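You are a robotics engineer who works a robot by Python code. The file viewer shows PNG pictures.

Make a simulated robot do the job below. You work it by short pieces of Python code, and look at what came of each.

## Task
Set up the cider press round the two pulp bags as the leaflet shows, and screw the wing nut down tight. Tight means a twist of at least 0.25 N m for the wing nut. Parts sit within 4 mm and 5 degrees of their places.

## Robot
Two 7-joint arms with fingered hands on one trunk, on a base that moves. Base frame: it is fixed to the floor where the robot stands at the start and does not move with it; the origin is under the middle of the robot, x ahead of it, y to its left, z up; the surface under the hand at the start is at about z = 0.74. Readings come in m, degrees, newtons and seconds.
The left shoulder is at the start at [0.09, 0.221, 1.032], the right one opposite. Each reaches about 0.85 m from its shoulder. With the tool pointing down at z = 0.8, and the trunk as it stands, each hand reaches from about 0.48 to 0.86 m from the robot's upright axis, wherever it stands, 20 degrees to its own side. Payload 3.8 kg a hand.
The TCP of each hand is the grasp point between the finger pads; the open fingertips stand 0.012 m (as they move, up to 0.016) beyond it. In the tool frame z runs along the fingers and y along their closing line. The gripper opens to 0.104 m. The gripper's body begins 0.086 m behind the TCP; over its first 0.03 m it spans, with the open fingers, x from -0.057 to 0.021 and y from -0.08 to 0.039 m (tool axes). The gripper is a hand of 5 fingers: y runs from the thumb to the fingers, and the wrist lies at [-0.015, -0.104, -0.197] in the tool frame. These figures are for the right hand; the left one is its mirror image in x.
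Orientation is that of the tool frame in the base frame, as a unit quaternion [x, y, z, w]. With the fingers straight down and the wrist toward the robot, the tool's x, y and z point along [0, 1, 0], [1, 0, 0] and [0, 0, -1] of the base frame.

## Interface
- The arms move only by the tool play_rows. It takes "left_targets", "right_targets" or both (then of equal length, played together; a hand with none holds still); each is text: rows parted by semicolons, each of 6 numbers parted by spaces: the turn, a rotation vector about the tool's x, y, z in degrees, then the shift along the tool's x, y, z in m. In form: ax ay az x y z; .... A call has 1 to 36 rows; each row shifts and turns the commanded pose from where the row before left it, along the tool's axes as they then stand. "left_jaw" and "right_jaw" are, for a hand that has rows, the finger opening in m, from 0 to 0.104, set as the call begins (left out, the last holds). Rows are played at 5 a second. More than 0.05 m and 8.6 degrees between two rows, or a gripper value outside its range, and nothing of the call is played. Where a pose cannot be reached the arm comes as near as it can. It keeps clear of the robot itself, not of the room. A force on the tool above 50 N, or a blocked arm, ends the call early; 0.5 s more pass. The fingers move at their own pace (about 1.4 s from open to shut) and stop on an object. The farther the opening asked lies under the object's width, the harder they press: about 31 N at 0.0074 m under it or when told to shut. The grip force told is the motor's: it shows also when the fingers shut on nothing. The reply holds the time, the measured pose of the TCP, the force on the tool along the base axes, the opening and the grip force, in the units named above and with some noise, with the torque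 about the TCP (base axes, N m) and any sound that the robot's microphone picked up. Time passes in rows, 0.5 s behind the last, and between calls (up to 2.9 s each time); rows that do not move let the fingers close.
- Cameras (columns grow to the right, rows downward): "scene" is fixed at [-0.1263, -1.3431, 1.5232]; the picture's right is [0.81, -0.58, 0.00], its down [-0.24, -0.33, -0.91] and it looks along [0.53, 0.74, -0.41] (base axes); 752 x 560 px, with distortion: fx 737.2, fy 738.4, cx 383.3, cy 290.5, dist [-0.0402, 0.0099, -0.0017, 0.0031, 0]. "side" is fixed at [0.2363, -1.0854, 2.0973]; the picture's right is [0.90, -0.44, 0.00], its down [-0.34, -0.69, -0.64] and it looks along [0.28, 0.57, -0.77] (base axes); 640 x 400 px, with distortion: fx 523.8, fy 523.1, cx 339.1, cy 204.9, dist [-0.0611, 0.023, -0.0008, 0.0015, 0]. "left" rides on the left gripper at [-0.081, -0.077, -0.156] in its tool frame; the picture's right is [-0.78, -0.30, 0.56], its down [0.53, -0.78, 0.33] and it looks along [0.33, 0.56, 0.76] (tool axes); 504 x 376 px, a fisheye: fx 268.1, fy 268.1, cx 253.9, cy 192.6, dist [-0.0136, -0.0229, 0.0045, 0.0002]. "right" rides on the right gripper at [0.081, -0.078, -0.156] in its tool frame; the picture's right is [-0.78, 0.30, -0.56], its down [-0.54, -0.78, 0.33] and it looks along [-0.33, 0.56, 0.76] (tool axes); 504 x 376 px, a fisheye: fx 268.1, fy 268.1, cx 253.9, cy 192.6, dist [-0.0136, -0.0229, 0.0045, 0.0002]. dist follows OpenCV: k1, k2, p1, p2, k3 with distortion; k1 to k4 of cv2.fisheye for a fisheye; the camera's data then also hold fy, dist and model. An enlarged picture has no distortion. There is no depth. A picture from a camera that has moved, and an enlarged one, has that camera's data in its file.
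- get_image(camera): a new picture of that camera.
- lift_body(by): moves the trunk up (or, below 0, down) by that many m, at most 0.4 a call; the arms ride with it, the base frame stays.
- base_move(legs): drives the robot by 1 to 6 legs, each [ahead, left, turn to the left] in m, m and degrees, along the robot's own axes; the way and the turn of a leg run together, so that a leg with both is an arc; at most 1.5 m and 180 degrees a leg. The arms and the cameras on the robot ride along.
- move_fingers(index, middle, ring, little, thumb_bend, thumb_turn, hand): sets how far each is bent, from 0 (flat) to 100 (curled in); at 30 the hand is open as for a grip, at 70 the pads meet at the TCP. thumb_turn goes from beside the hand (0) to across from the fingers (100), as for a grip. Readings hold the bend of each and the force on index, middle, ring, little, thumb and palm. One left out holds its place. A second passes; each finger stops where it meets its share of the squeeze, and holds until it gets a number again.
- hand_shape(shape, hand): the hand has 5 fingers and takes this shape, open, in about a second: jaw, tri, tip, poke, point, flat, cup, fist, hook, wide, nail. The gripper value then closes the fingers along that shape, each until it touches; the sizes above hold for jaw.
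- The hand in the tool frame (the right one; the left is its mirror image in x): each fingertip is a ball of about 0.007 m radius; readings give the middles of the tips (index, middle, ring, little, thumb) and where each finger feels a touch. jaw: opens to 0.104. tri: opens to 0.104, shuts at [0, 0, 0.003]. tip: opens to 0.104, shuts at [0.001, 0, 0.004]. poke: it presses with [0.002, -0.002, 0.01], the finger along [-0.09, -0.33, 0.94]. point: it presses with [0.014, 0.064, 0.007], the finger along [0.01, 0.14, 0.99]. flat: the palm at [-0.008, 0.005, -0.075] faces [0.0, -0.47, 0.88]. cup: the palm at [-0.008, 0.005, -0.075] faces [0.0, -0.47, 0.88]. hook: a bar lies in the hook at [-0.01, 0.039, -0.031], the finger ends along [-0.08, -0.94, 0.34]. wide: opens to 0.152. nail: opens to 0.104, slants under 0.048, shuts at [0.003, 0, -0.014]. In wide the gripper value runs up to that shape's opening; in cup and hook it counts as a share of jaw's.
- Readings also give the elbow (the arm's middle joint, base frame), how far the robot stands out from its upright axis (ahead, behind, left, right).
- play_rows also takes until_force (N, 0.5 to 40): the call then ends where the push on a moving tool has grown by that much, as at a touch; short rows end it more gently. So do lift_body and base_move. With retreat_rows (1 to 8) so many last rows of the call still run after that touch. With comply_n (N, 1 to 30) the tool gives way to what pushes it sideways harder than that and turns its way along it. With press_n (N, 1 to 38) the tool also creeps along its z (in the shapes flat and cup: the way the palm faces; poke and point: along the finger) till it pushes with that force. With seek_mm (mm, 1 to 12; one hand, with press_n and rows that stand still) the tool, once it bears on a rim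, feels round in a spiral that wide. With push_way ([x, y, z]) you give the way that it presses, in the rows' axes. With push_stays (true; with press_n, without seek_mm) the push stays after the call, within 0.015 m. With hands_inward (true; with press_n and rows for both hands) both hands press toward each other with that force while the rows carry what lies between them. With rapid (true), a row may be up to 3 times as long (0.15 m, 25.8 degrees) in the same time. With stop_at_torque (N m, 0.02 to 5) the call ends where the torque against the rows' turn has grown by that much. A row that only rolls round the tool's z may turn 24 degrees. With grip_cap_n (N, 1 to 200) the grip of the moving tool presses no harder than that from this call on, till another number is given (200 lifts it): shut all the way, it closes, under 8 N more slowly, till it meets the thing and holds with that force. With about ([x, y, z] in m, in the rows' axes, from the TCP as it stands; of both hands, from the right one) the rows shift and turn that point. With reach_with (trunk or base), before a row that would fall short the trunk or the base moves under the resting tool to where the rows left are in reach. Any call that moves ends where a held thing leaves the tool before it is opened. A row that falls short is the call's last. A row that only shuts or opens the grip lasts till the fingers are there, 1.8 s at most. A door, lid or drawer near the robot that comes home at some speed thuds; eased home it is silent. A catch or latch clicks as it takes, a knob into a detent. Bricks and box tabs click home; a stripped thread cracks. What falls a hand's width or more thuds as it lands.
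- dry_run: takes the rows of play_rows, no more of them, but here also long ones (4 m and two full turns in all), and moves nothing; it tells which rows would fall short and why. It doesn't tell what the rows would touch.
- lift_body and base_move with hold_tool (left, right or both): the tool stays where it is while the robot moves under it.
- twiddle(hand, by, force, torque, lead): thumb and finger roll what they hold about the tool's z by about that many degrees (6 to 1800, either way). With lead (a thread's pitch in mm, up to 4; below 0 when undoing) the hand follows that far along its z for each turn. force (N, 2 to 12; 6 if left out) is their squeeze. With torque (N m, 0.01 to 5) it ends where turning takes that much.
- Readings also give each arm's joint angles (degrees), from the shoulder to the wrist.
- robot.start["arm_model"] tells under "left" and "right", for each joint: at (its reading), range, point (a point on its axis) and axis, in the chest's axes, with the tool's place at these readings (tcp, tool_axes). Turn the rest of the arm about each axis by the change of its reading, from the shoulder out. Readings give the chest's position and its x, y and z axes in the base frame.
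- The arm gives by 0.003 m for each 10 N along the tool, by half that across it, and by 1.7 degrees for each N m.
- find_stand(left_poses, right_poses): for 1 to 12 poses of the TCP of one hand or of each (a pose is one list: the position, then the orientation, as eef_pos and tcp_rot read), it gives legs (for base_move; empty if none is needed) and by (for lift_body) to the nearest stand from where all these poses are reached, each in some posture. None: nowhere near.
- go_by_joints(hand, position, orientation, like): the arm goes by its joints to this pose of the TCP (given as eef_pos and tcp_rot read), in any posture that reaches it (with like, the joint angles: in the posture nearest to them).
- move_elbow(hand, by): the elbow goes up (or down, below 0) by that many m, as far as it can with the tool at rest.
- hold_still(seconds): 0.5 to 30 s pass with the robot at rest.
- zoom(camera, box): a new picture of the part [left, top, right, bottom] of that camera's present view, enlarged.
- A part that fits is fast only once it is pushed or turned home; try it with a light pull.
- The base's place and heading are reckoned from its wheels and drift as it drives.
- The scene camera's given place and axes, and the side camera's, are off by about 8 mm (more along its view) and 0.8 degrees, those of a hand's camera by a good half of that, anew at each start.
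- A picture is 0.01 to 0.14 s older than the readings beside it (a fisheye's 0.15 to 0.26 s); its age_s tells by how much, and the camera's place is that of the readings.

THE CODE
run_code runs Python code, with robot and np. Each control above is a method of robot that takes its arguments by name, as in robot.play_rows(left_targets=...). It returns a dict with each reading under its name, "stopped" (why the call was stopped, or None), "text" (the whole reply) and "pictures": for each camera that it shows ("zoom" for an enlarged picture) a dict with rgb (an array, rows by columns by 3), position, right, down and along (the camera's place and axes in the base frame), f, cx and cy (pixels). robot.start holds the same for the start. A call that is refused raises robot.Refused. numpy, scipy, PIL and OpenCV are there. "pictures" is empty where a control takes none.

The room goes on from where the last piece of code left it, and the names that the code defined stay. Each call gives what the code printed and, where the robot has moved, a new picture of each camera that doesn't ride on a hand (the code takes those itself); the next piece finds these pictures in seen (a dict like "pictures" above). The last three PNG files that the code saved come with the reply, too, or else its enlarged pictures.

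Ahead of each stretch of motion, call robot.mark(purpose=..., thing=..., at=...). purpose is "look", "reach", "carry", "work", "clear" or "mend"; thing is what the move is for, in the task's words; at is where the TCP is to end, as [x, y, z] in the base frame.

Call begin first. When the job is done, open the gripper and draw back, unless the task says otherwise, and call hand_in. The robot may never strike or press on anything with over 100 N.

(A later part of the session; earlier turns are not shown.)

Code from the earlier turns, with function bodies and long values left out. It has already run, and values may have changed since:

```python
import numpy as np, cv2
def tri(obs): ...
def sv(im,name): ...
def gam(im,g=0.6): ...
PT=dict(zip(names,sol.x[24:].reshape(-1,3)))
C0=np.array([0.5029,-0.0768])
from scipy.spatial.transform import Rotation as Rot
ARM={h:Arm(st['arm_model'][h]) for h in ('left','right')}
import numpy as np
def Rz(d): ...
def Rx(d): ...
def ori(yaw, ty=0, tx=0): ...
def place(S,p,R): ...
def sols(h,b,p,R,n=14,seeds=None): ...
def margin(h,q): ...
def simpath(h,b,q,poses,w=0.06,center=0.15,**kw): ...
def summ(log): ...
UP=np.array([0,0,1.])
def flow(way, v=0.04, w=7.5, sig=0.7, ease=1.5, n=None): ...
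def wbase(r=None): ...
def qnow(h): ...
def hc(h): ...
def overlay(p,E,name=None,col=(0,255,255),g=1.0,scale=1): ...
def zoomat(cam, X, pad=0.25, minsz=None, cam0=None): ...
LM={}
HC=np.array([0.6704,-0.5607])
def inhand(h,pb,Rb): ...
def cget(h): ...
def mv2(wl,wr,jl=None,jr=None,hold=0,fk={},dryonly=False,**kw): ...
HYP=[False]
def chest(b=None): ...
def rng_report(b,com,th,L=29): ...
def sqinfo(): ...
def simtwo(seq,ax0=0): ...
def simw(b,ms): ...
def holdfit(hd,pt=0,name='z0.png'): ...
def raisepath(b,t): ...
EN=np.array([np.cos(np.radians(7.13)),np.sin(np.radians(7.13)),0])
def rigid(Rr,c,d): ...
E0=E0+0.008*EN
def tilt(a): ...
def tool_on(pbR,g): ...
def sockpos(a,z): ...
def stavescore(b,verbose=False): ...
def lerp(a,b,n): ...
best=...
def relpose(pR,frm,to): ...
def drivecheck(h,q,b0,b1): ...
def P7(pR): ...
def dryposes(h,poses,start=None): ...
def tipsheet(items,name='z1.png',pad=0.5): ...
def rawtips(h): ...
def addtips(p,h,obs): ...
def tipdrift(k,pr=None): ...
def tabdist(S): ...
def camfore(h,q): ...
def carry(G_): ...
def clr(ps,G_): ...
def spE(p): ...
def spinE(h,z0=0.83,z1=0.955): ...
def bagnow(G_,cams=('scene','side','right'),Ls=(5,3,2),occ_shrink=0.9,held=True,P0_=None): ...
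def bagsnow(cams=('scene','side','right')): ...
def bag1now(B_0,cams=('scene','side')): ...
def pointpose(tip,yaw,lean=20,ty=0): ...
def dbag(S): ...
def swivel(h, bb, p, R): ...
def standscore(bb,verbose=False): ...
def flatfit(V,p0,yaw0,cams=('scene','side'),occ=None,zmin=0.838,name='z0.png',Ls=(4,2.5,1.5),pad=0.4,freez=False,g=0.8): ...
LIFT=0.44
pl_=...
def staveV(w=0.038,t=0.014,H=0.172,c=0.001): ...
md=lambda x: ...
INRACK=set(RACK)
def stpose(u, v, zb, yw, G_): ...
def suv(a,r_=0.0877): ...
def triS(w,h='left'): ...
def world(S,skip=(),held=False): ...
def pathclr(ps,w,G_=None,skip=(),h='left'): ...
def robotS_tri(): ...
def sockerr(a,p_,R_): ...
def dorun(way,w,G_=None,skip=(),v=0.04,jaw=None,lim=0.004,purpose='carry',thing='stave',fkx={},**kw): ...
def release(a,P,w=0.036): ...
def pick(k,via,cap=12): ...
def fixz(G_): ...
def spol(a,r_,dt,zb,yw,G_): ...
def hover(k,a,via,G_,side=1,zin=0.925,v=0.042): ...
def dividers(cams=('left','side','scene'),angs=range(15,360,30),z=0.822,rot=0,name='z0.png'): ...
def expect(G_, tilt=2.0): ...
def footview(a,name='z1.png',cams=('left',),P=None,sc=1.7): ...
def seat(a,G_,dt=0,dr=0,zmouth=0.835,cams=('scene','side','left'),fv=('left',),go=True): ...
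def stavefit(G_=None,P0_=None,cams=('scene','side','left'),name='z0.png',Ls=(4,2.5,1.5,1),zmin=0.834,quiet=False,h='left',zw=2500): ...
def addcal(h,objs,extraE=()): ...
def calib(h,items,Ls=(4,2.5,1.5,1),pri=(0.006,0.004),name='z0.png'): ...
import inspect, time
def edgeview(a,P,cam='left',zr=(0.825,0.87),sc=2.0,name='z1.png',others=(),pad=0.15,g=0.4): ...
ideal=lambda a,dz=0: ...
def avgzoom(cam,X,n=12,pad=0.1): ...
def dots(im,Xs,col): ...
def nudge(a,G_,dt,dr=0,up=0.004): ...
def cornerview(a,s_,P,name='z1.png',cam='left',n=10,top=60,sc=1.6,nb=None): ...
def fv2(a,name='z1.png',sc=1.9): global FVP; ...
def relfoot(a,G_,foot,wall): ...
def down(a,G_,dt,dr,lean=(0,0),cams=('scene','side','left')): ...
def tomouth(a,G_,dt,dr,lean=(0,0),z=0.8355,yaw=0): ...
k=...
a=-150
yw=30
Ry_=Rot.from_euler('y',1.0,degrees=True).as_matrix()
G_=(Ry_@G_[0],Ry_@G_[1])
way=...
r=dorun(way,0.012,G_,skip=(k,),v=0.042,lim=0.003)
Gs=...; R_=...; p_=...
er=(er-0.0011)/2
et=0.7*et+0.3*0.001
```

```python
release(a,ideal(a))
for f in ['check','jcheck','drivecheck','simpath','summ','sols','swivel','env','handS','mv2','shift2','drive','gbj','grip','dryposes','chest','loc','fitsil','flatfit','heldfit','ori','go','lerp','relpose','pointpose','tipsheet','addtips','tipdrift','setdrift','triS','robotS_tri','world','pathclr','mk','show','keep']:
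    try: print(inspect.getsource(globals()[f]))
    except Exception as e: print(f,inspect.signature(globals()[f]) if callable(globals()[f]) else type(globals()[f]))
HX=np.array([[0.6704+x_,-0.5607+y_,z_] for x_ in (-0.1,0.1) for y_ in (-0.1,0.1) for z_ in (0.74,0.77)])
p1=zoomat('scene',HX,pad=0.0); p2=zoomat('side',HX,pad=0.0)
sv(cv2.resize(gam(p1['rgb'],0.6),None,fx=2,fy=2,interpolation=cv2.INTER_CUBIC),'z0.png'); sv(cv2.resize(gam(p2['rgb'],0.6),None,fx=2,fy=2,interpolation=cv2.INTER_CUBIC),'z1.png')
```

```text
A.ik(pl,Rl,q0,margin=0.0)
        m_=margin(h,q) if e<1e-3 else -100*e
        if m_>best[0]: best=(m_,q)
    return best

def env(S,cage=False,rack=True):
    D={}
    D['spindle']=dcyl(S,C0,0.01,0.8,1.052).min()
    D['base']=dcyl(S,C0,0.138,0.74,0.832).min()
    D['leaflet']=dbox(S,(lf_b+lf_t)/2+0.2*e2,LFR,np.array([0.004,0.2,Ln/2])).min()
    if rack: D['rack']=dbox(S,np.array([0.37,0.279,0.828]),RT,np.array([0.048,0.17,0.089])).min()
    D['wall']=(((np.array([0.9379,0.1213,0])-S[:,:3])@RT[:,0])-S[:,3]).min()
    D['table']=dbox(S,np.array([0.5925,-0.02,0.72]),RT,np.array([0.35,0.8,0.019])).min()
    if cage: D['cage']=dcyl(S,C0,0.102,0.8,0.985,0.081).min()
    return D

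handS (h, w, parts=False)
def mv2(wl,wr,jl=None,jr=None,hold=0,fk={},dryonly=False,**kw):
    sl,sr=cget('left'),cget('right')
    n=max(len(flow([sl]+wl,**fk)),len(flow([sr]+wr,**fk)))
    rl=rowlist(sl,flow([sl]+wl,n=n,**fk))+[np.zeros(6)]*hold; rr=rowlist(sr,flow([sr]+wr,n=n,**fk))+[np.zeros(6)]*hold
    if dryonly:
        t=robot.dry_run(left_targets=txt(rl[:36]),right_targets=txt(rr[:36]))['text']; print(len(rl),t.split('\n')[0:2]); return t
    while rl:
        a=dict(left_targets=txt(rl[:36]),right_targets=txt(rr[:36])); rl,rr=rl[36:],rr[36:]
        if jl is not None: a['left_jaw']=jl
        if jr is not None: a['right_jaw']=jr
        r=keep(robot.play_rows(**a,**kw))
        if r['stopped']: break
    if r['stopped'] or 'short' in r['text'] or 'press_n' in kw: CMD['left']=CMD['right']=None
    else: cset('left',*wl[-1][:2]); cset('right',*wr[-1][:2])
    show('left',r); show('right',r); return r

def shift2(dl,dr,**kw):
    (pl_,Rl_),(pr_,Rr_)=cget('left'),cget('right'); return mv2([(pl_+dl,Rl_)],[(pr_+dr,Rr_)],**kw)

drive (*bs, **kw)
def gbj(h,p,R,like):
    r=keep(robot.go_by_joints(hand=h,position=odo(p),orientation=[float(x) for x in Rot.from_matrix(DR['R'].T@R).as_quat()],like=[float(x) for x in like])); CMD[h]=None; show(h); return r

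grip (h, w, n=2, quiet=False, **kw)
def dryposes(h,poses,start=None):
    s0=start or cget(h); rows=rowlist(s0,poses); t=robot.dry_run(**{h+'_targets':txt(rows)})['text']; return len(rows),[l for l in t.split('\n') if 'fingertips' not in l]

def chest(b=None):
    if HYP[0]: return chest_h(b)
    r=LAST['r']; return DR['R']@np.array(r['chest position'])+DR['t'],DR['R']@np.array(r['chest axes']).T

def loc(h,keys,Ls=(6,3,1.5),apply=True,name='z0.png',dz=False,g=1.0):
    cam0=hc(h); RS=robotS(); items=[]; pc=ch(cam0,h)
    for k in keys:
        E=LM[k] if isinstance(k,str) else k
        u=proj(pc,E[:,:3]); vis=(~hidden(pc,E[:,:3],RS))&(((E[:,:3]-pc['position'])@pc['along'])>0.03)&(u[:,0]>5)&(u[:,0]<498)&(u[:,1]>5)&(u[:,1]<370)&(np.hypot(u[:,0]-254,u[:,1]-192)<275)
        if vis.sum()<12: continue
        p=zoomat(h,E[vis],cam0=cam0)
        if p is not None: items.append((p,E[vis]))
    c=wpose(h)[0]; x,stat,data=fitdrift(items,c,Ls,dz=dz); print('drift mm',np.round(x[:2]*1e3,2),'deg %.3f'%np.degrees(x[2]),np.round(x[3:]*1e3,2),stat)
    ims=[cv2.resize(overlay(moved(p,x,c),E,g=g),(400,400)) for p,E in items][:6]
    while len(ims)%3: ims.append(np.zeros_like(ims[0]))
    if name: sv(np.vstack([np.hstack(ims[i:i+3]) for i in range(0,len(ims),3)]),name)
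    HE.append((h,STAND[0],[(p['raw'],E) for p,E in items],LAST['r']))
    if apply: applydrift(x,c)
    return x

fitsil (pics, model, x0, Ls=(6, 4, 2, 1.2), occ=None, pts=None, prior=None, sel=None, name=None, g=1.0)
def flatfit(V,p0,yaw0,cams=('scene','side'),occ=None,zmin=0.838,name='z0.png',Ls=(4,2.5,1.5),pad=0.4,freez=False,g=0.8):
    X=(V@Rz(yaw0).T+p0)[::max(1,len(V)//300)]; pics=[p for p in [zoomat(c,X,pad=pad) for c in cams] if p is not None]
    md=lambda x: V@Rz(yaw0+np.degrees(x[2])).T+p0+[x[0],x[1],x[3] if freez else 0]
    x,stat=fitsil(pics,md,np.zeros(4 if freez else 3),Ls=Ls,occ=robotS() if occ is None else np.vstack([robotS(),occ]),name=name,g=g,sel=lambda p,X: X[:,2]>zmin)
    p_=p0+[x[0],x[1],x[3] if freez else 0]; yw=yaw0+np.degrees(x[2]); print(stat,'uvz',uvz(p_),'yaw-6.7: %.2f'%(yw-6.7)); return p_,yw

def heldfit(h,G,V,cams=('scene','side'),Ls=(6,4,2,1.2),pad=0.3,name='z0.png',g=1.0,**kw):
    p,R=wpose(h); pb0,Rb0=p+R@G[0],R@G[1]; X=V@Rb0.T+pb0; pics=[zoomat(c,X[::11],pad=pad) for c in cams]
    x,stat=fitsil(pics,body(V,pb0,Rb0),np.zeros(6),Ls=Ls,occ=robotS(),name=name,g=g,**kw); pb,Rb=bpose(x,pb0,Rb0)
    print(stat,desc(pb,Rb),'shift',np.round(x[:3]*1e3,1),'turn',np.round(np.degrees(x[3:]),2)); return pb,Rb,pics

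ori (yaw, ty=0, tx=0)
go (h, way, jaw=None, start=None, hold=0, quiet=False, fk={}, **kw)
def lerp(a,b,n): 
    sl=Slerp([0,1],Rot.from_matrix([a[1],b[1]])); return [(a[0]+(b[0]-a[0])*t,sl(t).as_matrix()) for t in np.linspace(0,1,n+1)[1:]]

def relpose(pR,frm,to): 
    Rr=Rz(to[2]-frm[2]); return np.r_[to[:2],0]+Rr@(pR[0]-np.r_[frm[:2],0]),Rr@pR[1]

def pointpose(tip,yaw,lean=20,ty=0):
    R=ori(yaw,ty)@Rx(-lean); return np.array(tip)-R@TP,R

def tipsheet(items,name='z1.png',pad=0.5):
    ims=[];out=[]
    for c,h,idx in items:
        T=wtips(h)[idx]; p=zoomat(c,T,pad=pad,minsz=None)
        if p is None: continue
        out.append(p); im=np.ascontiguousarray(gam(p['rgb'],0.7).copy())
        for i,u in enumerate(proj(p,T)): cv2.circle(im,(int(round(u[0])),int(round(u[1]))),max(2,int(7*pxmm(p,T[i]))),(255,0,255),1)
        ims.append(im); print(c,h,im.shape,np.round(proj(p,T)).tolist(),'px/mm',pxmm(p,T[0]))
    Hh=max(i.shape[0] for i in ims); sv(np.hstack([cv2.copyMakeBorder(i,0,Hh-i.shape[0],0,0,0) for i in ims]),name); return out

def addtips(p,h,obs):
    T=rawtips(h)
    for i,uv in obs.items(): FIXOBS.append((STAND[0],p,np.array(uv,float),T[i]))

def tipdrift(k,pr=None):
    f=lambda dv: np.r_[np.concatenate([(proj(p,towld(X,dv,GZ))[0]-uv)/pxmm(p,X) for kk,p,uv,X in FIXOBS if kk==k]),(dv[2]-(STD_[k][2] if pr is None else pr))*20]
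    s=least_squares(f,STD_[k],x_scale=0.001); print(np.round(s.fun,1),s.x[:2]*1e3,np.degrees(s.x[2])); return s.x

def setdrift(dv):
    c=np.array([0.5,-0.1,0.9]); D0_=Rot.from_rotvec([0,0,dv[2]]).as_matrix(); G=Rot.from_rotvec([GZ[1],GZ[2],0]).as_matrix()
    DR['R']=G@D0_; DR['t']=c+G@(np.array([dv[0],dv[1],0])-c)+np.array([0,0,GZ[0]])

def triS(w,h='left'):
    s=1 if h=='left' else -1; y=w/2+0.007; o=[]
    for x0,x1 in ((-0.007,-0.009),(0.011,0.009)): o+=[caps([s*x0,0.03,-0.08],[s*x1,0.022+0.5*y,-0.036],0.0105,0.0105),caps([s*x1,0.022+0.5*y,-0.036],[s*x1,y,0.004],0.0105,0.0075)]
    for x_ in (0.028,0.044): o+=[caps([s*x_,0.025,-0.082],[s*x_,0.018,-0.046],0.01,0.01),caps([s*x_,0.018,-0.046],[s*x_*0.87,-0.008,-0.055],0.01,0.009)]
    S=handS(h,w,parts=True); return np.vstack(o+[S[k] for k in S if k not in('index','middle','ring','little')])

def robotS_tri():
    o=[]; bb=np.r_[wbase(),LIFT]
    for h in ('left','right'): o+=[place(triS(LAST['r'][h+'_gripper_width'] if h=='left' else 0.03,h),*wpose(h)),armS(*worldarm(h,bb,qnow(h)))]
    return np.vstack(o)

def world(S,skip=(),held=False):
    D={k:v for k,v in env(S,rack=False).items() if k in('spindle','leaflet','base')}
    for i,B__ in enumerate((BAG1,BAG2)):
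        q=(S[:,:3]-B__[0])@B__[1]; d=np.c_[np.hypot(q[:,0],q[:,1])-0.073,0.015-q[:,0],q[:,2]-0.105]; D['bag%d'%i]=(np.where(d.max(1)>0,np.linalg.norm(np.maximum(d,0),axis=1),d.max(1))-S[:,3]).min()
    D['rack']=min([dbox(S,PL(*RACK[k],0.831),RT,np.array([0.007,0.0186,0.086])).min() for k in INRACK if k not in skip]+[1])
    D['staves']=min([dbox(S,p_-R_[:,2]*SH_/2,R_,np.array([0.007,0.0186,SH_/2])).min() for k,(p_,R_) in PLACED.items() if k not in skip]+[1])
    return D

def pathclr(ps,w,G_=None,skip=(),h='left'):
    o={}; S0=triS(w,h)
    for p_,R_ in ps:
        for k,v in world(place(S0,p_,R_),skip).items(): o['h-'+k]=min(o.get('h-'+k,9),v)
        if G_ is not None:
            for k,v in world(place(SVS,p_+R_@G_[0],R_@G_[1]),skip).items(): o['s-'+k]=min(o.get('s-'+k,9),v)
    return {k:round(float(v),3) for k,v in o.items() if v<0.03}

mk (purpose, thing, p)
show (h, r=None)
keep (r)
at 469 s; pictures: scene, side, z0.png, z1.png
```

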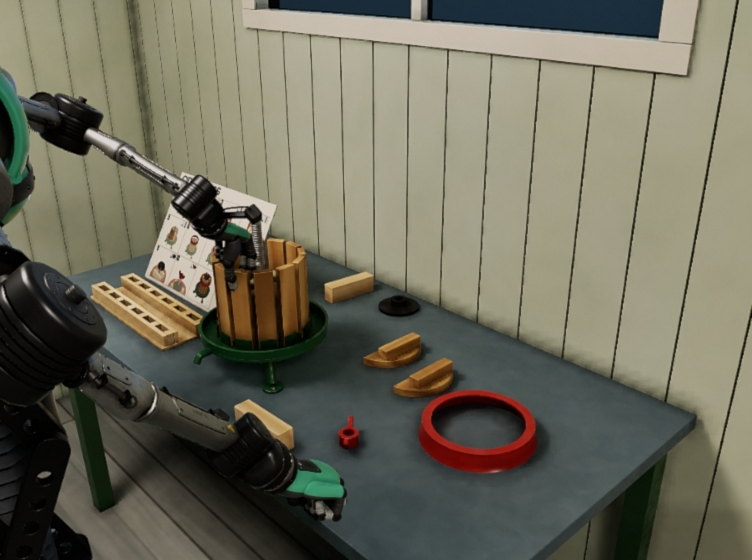

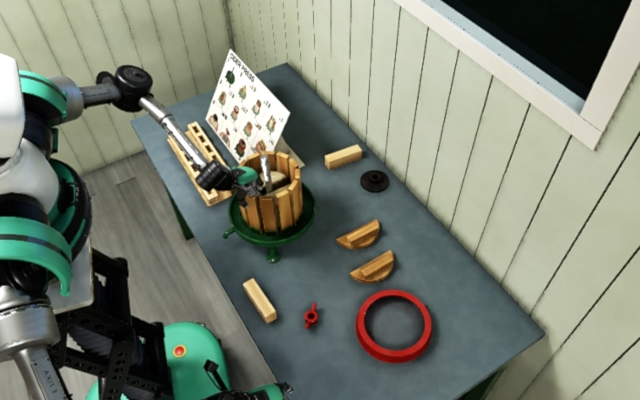

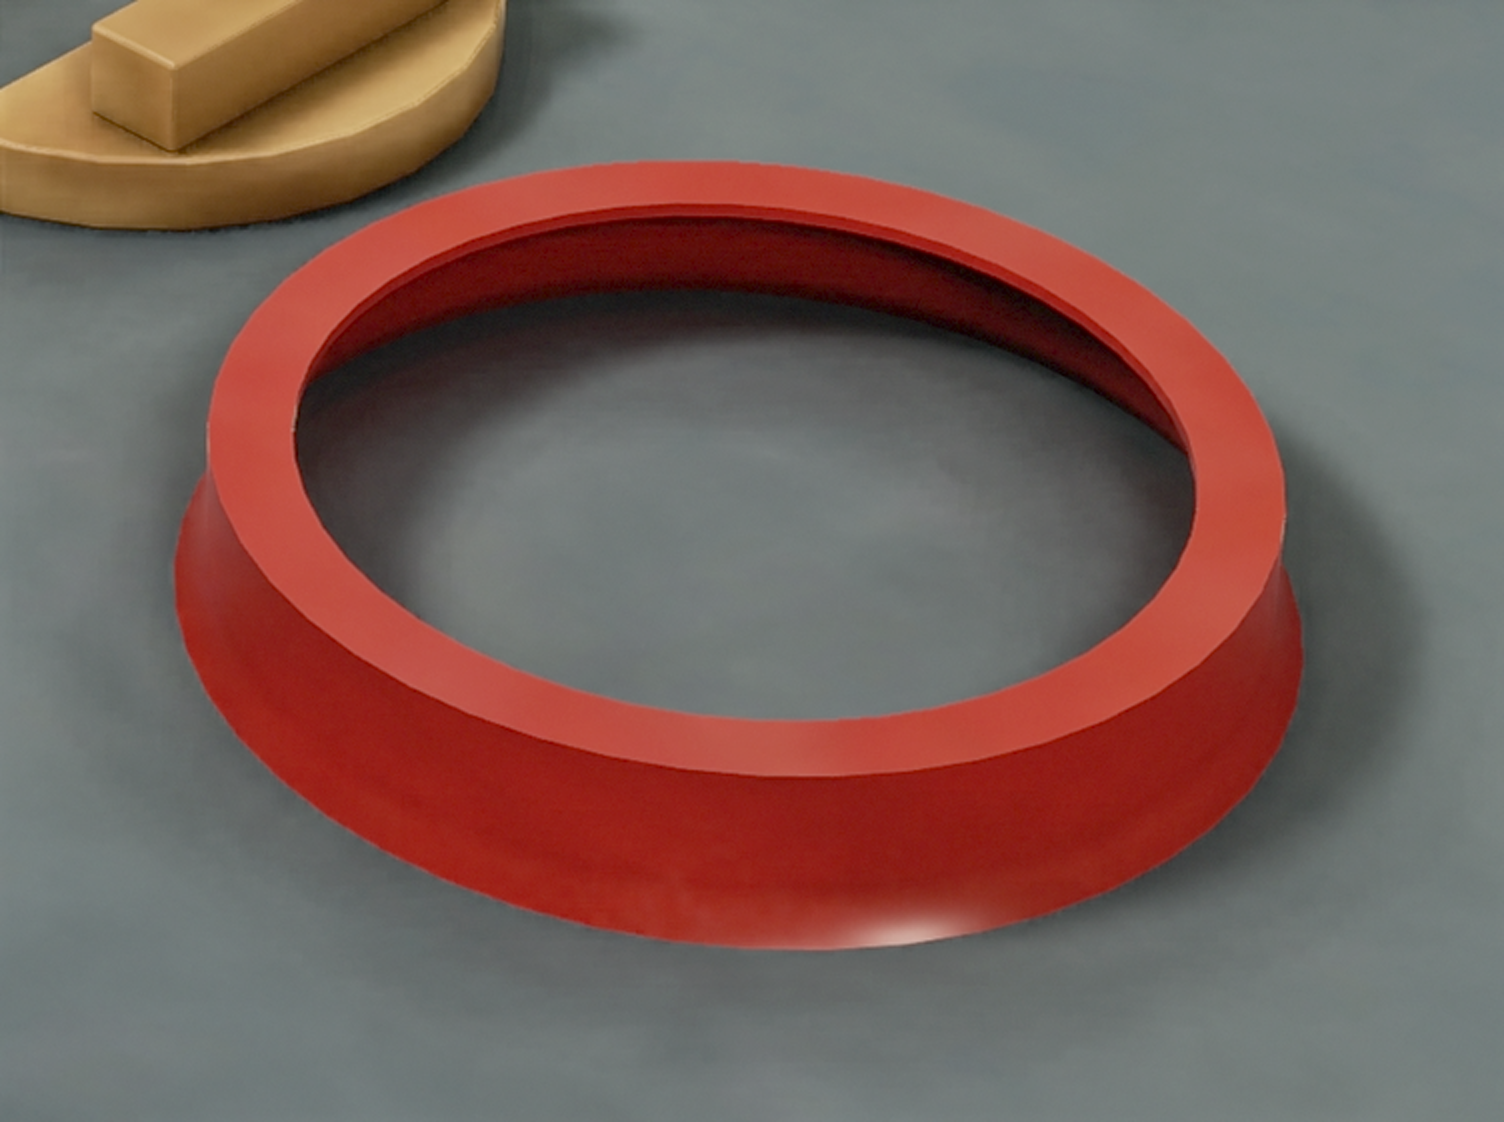

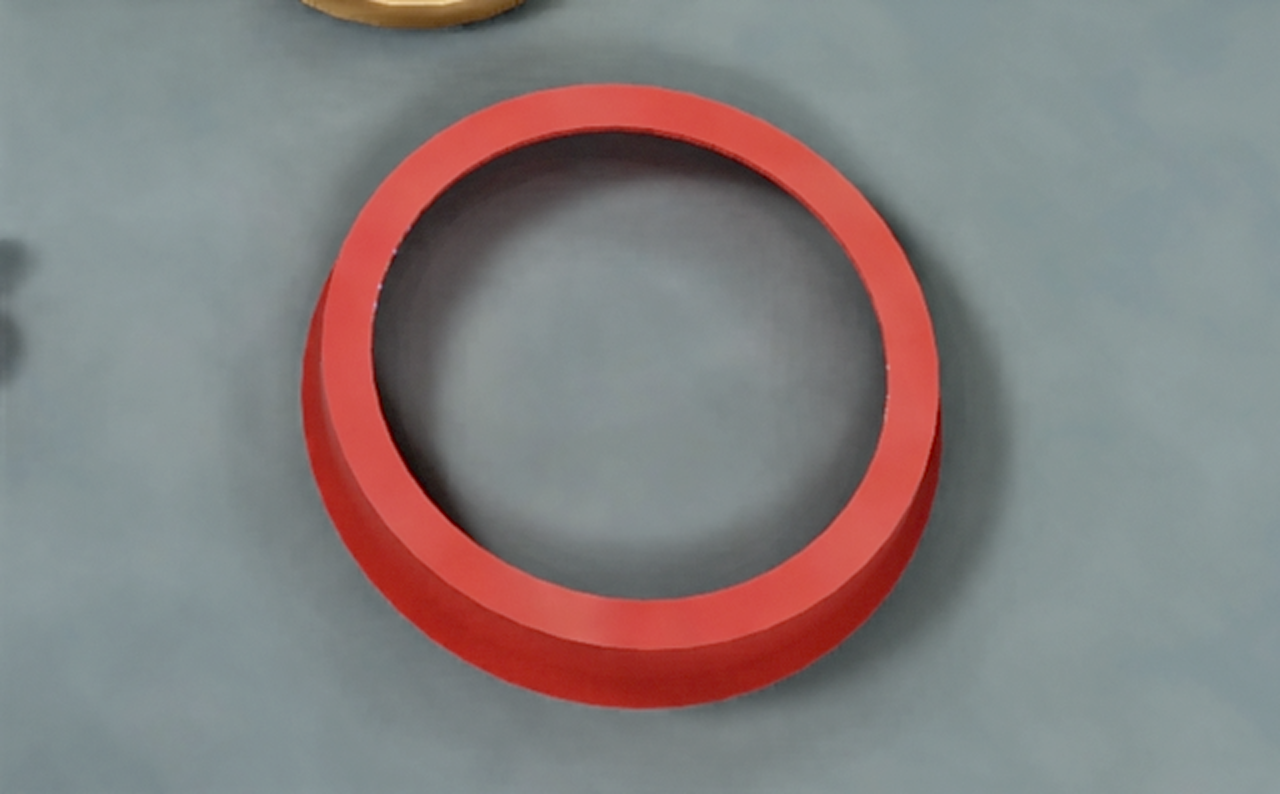

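```python
S0=robot.start; print(S0['stands out'] if 'stands out' in S0 else S0.keys())
a0=S0['pictures']['scene']['rgb']; b0=S0['pictures']['side']['rgb']
sv(np.hstack([cv2.resize(gam(a0[150:560,0:380],0.5),None,fx=2.2,fy=2.2),cv2.resize(gam(b0[100:400,0:300],0.5),(902,902))]),'z0.png')
print(np.round(np.degrees(ARM['left'].rng)).tolist(), ARM['left'].pt[1], E0, EN)
```

```text
[0.626, 0.316, 0.496, 0.475]
[[-66.0, 170.0], [-23.0, 147.0], [-147.0, 147.0], [2.0, 144.0], [-164.0, 164.0], [-115.0, 115.0], [-172.0, 172.0]] [0.0396 0.2211 0.0002] [0.2294 0.1596 0.739 ] [0.9923 0.1241 0.    ]
at 469 s; pictures: z0.png
```

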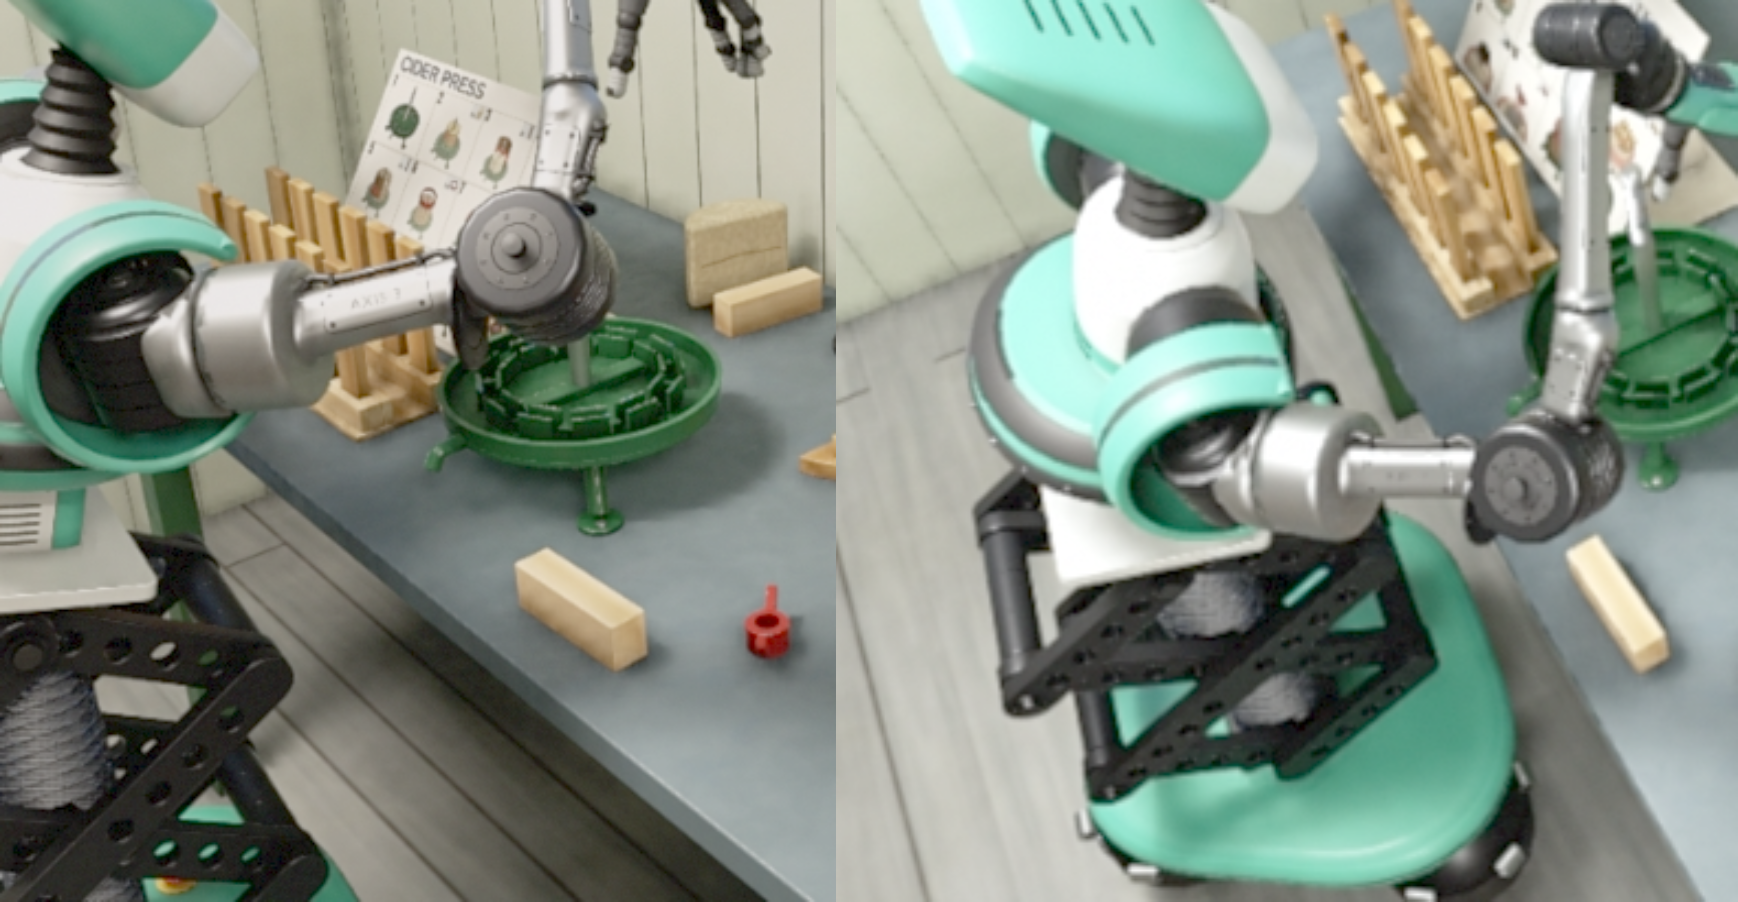

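```python
print(tri([S0['pictures']['scene'],S0['pictures']['side']],[(131.8,458.2),(199.5,320.2)]))
HC=np.array([0.6704,-0.5607,0.770])
def hooppose(c,phi,lean=8,ty=0,dz=0):
    # c: middle of the flange's top; phi: heading square to the two pinches
    out=[]
    for h,s in (('left',1),('right',-1)):
        R=ori(phi-90*s,ty*s)@Rx(-lean); rad=Rz(phi)@[0,s,0]
        fin=c+rad*0.0775+UP*(-0.0045+dz)      # middle of the two fingertip balls
        out.append((fin-R@[0,0.0155,0.0042],R))
    return out
HYP[0]=True
def best(h,b,P,n=25):
    S=sols(h,b,*P,n=n)
    if not S: return -1,None
    m=[margin(h,q) for q in S]; i=int(np.argmax(m)); return m[i],S[i]
for b in [(0.065,-0.48,-7.8,0.125),(0.075,-0.55,0,0.125),(0.075,-0.55,0,0.2),(0.1,-0.56,0,0.2),(0.11,-0.6,4,0.2),(0.11,-0.6,4,0.25)]:
    b=np.array(b); P=hooppose(HC,b[2]); o=[best(h,b,P_) for h,P_ in zip(('left','right'),P)]
    print(b,'edge %.3f'%((E0-np.r_[b[:2],0])@EN),[(round(m),None if q is None else np.round(np.degrees(q)).tolist()) for m,q in o])
for b in [(0.03,-0.13,6.7,0.2),(0.03,-0.13,6.7,0.3),(0.03,-0.13,6.7,0.4),(0.04,-0.22,17,0.3),(0.04,-0.22,6.7,0.3),(0.06,-0.25,20,0.2)]:
  for z in (0.99,1.11):
    b=np.array(b); P=hooppose(np.r_[C0,z],b[2]); o=[best(h,b,P_) for h,P_ in zip(('left','right'),P)]
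    print(b,z,'edge %.3f'%((E0-np.r_[b[:2],0])@EN),[(round(m),None if q is None else np.round(np.degrees(q)).tolist()) for m,q in o])
HYP[0]=False
```

```text
Traceback (most recent call last):
  File "code237", line 2, in <module>
    print(tri([S0['pictures']['scene'],S0['pictures']['side']],[(131.8,458.2),(199.5,320.2)]))
          ~~~^^^^^^^^^^^^^^^^^^^^^^^^^^^^^^^^^^^^^^^^^^^^^^^^^^^^^^^^^^^^^^^^^^^^^^^^^^^^^^^^
TypeError: tri() takes 1 positional argument but 2 were given
at 469 s; pictures: none, as the robot has not moved
```

```python
try: print(tri([(S0['pictures']['scene'],(131.8,458.2)),(S0['pictures']['side'],(199.5,320.2))]))
except Exception as e: print(e)
HC=np.array([0.6704,-0.5607,0.770])
def hooppose(c,phi,lean=8,ty=0,dz=0):
    # c: middle of the flange's top; phi: heading square to the two pinches
    out=[]
    for h,s in (('left',1),('right',-1)):
        R=ori(phi-90*s,ty*s)@Rx(-lean); rad=Rz(phi)@[0,s,0]
        fin=c+rad*0.0775+UP*(-0.0045+dz)      # middle of the two fingertip balls
        out.append((fin-R@[0,0.0155,0.0042],R))
    return out
HYP[0]=True
def best(h,b,P,n=25):
    S=sols(h,b,*P,n=n)
    if not S: return -1,None
    m=[margin(h,q) for q in S]; i=int(np.argmax(m)); return m[i],S[i]
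for b in [(0.065,-0.48,-7.8,0.125),(0.075,-0.55,0,0.125),(0.075,-0.55,0,0.2),(0.1,-0.56,0,0.2),(0.11,-0.6,4,0.2),(0.11,-0.6,4,0.25)]:
    b=np.array(b); P=hooppose(HC,b[2]); o=[best(h,b,P_) for h,P_ in zip(('left','right'),P)]
    print(b,'edge %.3f'%((E0-np.r_[b[:2],0])@EN),[(round(m),None if q is None else np.round(np.degrees(q)).tolist()) for m,q in o])
for b in [(0.03,-0.13,6.7,0.2),(0.03,-0.13,6.7,0.3),(0.03,-0.13,6.7,0.4),(0.04,-0.22,17,0.3),(0.04,-0.22,6.7,0.3),(0.06,-0.25,20,0.2)]:
  for z in (0.99,1.11):
    b=np.array(b); P=hooppose(np.r_[C0,z],b[2]); o=[best(h,b,P_) for h,P_ in zip(('left','right'),P)]
    print(b,z,'edge %.3f'%((E0-np.r_[b[:2],0])@EN),[(round(m),None if q is None else np.round(np.degrees(q)).tolist()) for m,q in o])
HYP[0]=False
print(ori(0,10)[:,2])
```

```text
(array([ 0.1506, -0.2626,  0.7292]), [0.0344, 0.0344])
[ 0.065 -0.48  -7.8    0.125] edge 0.243 [(52, [101.0, 38.0, -95.0, 70.0, -48.0, 60.0, 108.0]), (39, [77.0, 32.0, -55.0, 70.0, 100.0, -76.0, -64.0])]
[ 0.075 -0.55   0.     0.125] edge 0.241 [(51, [90.0, 39.0, -79.0, 76.0, -63.0, 64.0, 115.0]), (43, [93.0, 42.0, -83.0, 76.0, 121.0, -64.0, -68.0])]
[ 0.075 -0.55   0.     0.2  ] edge 0.241 [(48, [72.0, 28.0, -66.0, 58.0, 107.0, -67.0, -75.0]), (49, [88.0, 32.0, -98.0, 58.0, -43.0, 58.0, 96.0])]
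[ 0.1  -0.56  0.    0.2 ] edge 0.218 [(44, [63.0, 31.0, -55.0, 68.0, 98.0, -71.0, -70.0]), (52, [73.0, 35.0, -72.0, 68.0, 111.0, -63.0, -73.0])]
[ 0.11 -0.6   4.    0.2 ] edge 0.213 [(52, [71.0, 37.0, -70.0, 71.0, -71.0, 63.0, 109.0]), (52, [73.0, 37.0, -73.0, 71.0, 112.0, -62.0, -72.0])]
[ 0.11 -0.6   4.    0.25] edge 0.213 [(37, [50.0, 19.0, -35.0, 57.0, 80.0, -78.0, -80.0]), (53, [75.0, 30.0, -90.0, 57.0, -52.0, 56.0, 95.0])]
[ 0.03 -0.13  6.7   0.2 ] 0.99 edge 0.234 [(39, [123.0, 55.0, -108.0, 104.0, -42.0, 56.0, 125.0]), (34, [83.0, 52.0, -59.0, 104.0, -67.0, 74.0, 138.0])]
[ 0.03 -0.13  6.7   0.2 ] 1.11 edge 0.234 [(25, [96.0, 45.0, -54.0, 96.0, -63.0, 86.0, 147.0]), (31, [99.0, 47.0, -58.0, 96.0, 120.0, -84.0, -35.0])]
[ 0.03 -0.13  6.7   0.3 ] 0.99 edge 0.234 [(44, [61.0, 45.0, -56.0, 95.0, -78.0, 71.0, 128.0]), (49, [93.0, 51.0, -98.0, 95.0, -52.0, 54.0, 118.0])]
[ 0.03 -0.13  6.7   0.3 ] 1.11 edge 0.234 [(42, [85.0, 49.0, -68.0, 95.0, 117.0, -73.0, -46.0]), (40, [83.0, 49.0, -66.0, 95.0, 116.0, -75.0, -46.0])]
[ 0.03 -0.13  6.7   0.4 ] 0.99 edge 0.234 [(54, [75.0, 46.0, -93.0, 86.0, -57.0, 50.0, 110.0]), (55, [58.0, 44.0, -69.0, 86.0, 107.0, -60.0, -65.0])]
[ 0.03 -0.13  6.7   0.4 ] 1.11 edge 0.234 [(50, [84.0, 50.0, -85.0, 93.0, -59.0, 60.0, 122.0]), (46, [69.0, 48.0, -66.0, 93.0, -70.0, 68.0, 126.0])]
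[ 0.04 -0.22 17.    0.3 ] 0.99 edge 0.235 [(43, [97.0, 49.0, -104.0, 92.0, -47.0, 52.0, 114.0]), (35, [53.0, 38.0, -42.0, 92.0, 94.0, -80.0, -52.0])]
[ 0.04 -0.22 17.    0.3 ] 1.11 edge 0.235 [(44, [111.0, 49.0, -103.0, 92.0, -42.0, 62.0, 122.0]), (43, [97.0, 49.0, -84.0, 92.0, -54.0, 68.0, 129.0])]
[ 0.04 -0.22  6.7   0.3 ] 0.99 edge 0.235 [(30, [47.0, 47.0, -34.0, 92.0, 99.0, -85.0, -61.0]), (44, [60.0, 32.0, -55.0, 92.0, 92.0, -71.0, -43.0])]
[ 0.04 -0.22  6.7   0.3 ] 1.11 edge 0.235 [(35, [94.0, 60.0, -81.0, 92.0, 129.0, -75.0, -60.0]), (34, [99.0, 39.0, -86.0, 92.0, -57.0, 61.0, 138.0])]
[ 0.06 -0.25 20.    0.2 ] 0.99 edge 0.219 [(40, [85.0, 54.0, -61.0, 104.0, 115.0, -73.0, -43.0]), (40, [92.0, 53.0, -70.0, 104.0, 117.0, -69.0, -42.0])]
[ 0.06 -0.25 20.    0.2 ] 1.11 edge 0.219 [(34, [106.0, 51.0, -68.0, 96.0, 126.0, -81.0, -39.0]), (35, [105.0, 48.0, -66.0, 96.0, 123.0, -80.0, -36.0])]
[ 0.      0.1736 -0.9848]
at 469 s; pictures: none, as the robot has not moved
```

```python
for k_,v_ in PT.items():
    if k_[:2] in('P1','P2','A_','B_') or 'nut' in k_ or 'wash' in k_: print(k_,np.round(v_,4))
print({k_:np.shape(v_) for k_,v_ in LM.items()})
PX=np.array([[x_,y_,z_] for x_ in (0.64,0.81) for y_ in (-0.43,-0.2) for z_ in (0.74,0.78)])
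p1=zoomat('scene',PX,pad=0.0); p2=zoomat('side',PX,pad=0.0)
sv(cv2.resize(gam(p1['rgb'],0.7),None,fx=2,fy=2,interpolation=cv2.INTER_CUBIC),'z0.png'); sv(cv2.resize(gam(p2['rgb'],0.7),None,fx=2,fy=2,interpolation=cv2.INTER_CUBIC),'z1.png')
pl_=hc('left'); sv(cv2.resize(gam(pl_['rgb'],0.7),None,fx=2,fy=2,interpolation=cv2.INTER_CUBIC),'z2.png')
```

```text
A_t00 [0.7639 0.0618 0.7812]
A_t01 [0.7626 0.0935 0.7814]
A_t10 [0.8916 0.0635 0.7813]
A_t11 [0.8923 0.0964 0.7811]
A_b00 [0.7642 0.0623 0.739 ]
wash [ 0.8816 -0.0553  0.7639]
P1_c0 [ 0.6525 -0.2292  0.7547]
P1_c1 [ 0.8035 -0.2128  0.7549]
P1_h01 [ 0.679  -0.2469  0.7769]
P1_h00 [ 0.6821 -0.2697  0.7773]
P1_h10 [ 0.7836 -0.2586  0.7776]
P1_h11 [ 0.7813 -0.2353  0.7772]
P2_c0 [ 0.6337 -0.3583  0.7548]
P2_c1 [ 0.7841 -0.3376  0.755 ]
P2_h01 [ 0.6606 -0.3754  0.777 ]
P2_h00 [ 0.6643 -0.3979  0.7772]
P2_h10 [ 0.7657 -0.3837  0.7774]
P2_h11 [ 0.7627 -0.3613  0.777 ]
nut [ 0.4709 -0.4398  0.7614]
B_t01 [ 0.3324 -0.2716  0.7814]
B_t11 [ 0.3647 -0.2659  0.7813]
B_t10 [ 0.3852 -0.392   0.7812]
B_t00 [ 0.3526 -0.3984  0.7812]
B_b00 [ 0.3531 -0.3978  0.739 ]
B_b10 [ 0.3844 -0.3925  0.739 ]
{'A': (78, 6), 'B': (79, 6), 'P1': (97, 6), 'P2': (97, 6), 'hoop': (60, 6), 'washer': (40, 6), 'nut': (36, 6), 'sock': (192, 6), 'rib': (77, 6), 'spin': (16, 6)}
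Traceback (most recent call last):
  File "code239", line 6, in <module>
    p1=zoomat('scene',PX,pad=0.0); p2=zoomat('side',PX,pad=0.0)
  File "code14", line 2, in cs
    def cs(p): return corr(p,CC['scene'])
                      ~~~~^^^^^^^^^^^^^^^
  File "code13", line 48, in corr
    q=dict(p); dR=Rot.from_rotvec(c[:3]).as_matrix(); R=Rcam(p)@dR.T
                                                        ~~~~^^^
KeyError: 'right'
at 469 s; pictures: none, as the robot has not moved
```

```python
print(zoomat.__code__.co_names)
import dis
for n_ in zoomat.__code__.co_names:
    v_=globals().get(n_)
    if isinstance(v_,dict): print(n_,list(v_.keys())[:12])
S0=robot.start['pictures']['scene']
p1=zoomat('scene',PX,pad=0.0); p2=zoomat('side',PX,pad=0.0)
sv(cv2.resize(overlay(p1,np.vstack([LM['P1'],LM['P2']]),g=0.7),None,fx=2,fy=2,interpolation=cv2.INTER_CUBIC),'z0.png'); sv(cv2.resize(gam(p2['rgb'],0.7),None,fx=2,fy=2,interpolation=cv2.INTER_CUBIC),'z1.png')
pl_=hc('left'); sv(cv2.resize(gam(pl_['rgb'],0.7),None,fx=2,fy=2,interpolation=cv2.INTER_CUBIC),'z2.png')
```

```text
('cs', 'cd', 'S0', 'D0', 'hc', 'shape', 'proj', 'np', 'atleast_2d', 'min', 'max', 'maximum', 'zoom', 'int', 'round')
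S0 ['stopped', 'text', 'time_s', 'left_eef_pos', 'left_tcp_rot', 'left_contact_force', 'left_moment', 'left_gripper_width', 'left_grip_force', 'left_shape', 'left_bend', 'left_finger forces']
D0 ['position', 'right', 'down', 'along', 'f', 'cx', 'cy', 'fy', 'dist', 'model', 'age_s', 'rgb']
at 469 s; pictures: z0.png, z1.png, z2.png
```

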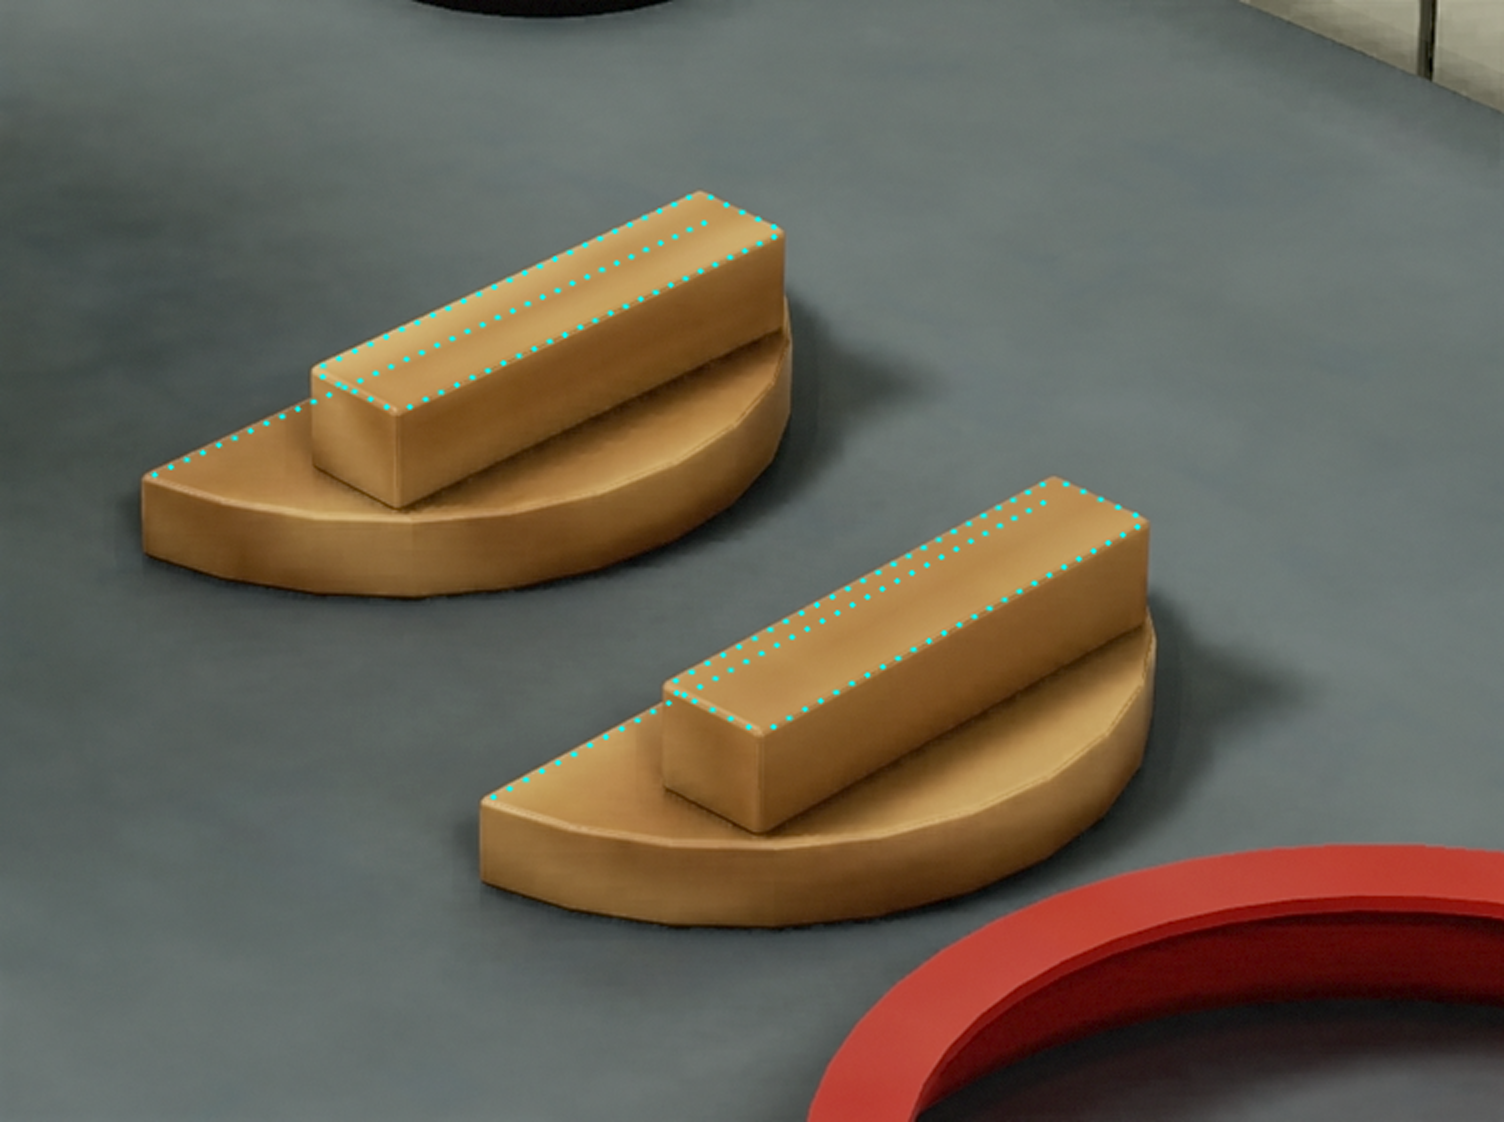

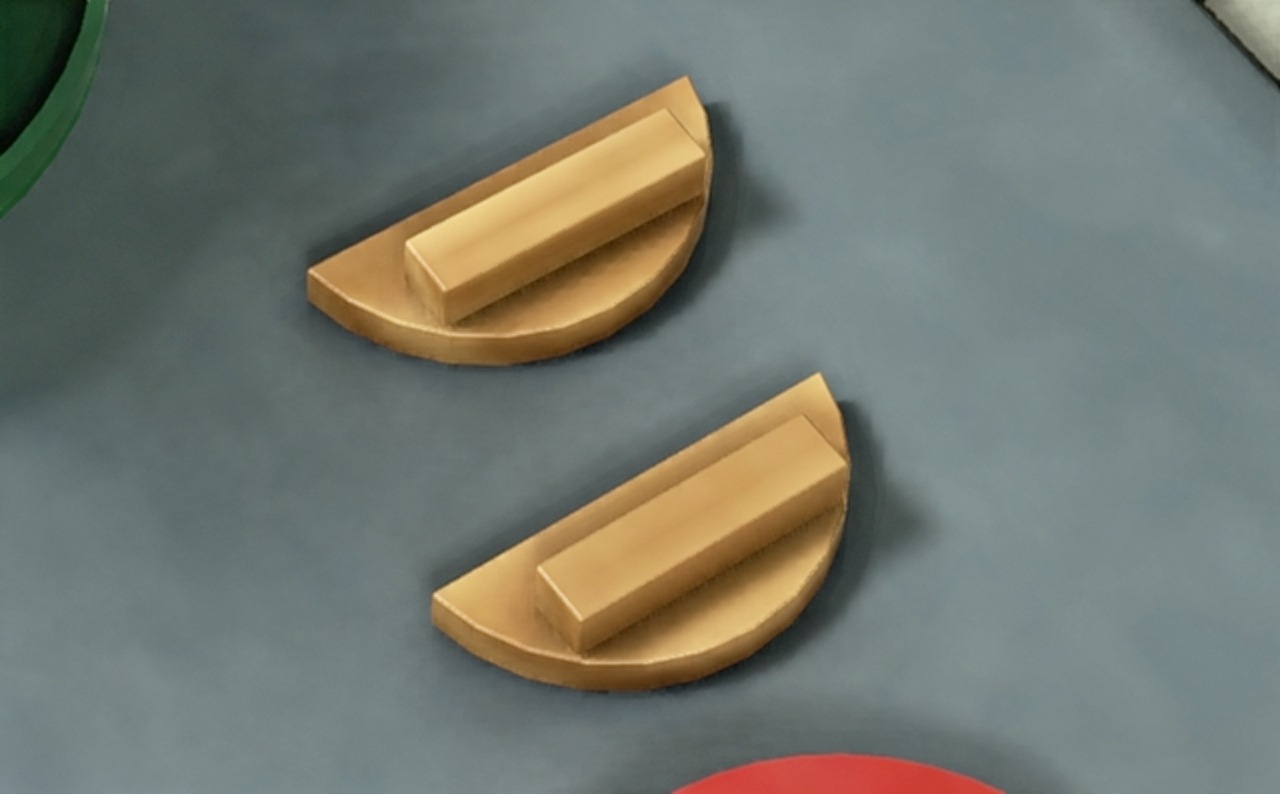

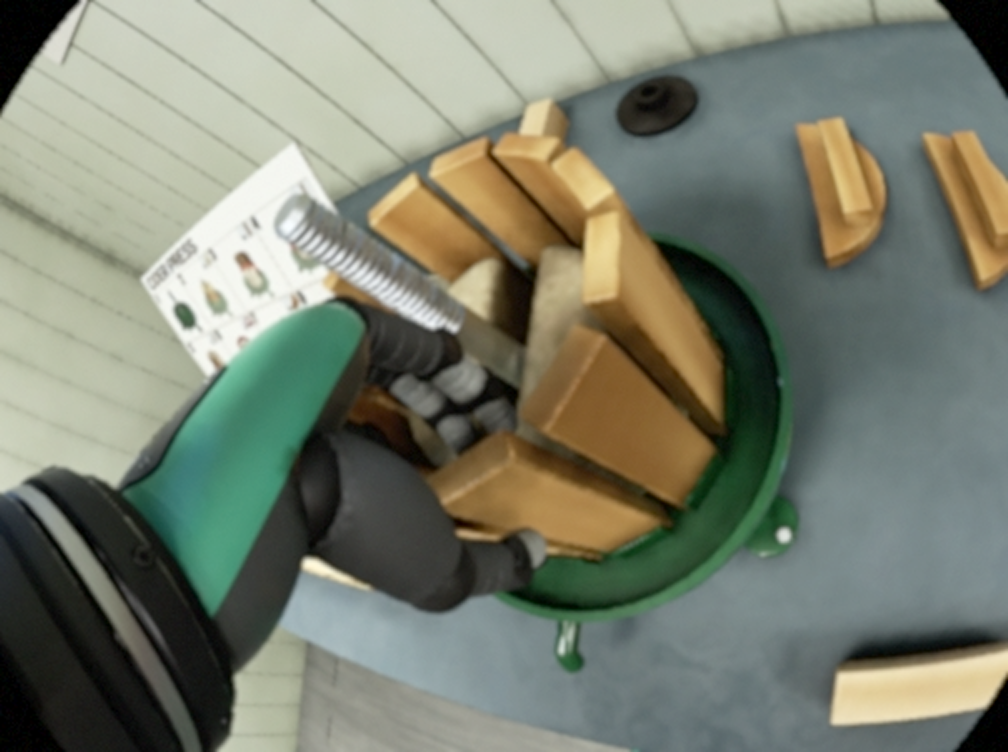

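```python
bA=np.array([0.085,-0.55,0.0]); bnow=wbase(); print(bnow,LIFT)
GL,GR=hooppose(HC,0.0); dzL=0.245
pre=[relpose((P_[0]+UP*(0.07+dzL),P_[1]),bA,bnow) for P_ in (GL,GR)]
print([np.round(P_[0],3) for P_ in pre])
pl_,Rl_=cget('left'); pr_,Rr_=cget('right')
yl=lambda y_: ori(y_)
wl=[(pl_+0.045*UP,Rl_),(np.array([0.44,-0.185,1.06]),ori(0)),(np.array([0.49,-0.225,1.08]),ori(-55)@Rx(-4)),pre[0]]
wr=[(pr_+np.array([0.0,0.005,0.07]),ori(8)),(np.array([0.33,-0.58,0.97]),ori(30)),(np.array([0.44,-0.49,1.06]),ori(62)@Rx(-4)),pre[1]]
fk_=dict(v=0.04)
t=mv2(wl,wr,dryonly=True,fk=fk_)
n_=max(len(flow([cget('left')]+wl,**fk_)),len(flow([cget('right')]+wr,**fk_)))
psl=flow([cget('left')]+wl,n=n_,**fk_); psr=flow([cget('right')]+wr,n=n_,**fk_)
print(pathclr(psl,0.045), pathclr(psr,0.1,h='right'))
bb=np.r_[bnow,LIFT]
for h,ps in (('left',psl),('right',psr)): print(h,summ(simpath(h,bb,qnow(h),ps,rack=False,cage=True)))
def sdist(A_,B_): return (np.linalg.norm(A_[:,None,:3]-B_[None,:,:3],axis=2)-A_[:,None,3]-B_[None,:,3]).min()
print('hands apart',min(sdist(place(triS(0.045,'left'),*a_),place(triS(0.06,'right'),*b_)) for a_,b_ in zip(psl,psr)))
```

```text
[-0.0393 -0.246  -7.8364] 0.44
[array([ 0.552, -0.244,  1.083]), array([ 0.526, -0.429,  1.083])]
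21 ['every row is in reach', 'left fingertips at the last pose, as now bent (base frame): [[0.538, -0.258, 1.083], [0.556, -0.26, 1.083], [0.577, -0.222, 1.138], [0.588, -0.222, 1.144], [0.553, -0.209, 1.077]]']
{'h-staves': 0.013} {}
left err 0.000 marg 25 clear cage 0.166 @0/21 end [ 71.  20. -67.  42. 110. -75. -78.]
right err 0.000 marg 35 clear table 0.264 @0/21 end [ 70.  22. -64.  43. 108. -77. -79.]
hands apart 0.0993907503708946
at 469 s; pictures: scene, side
```

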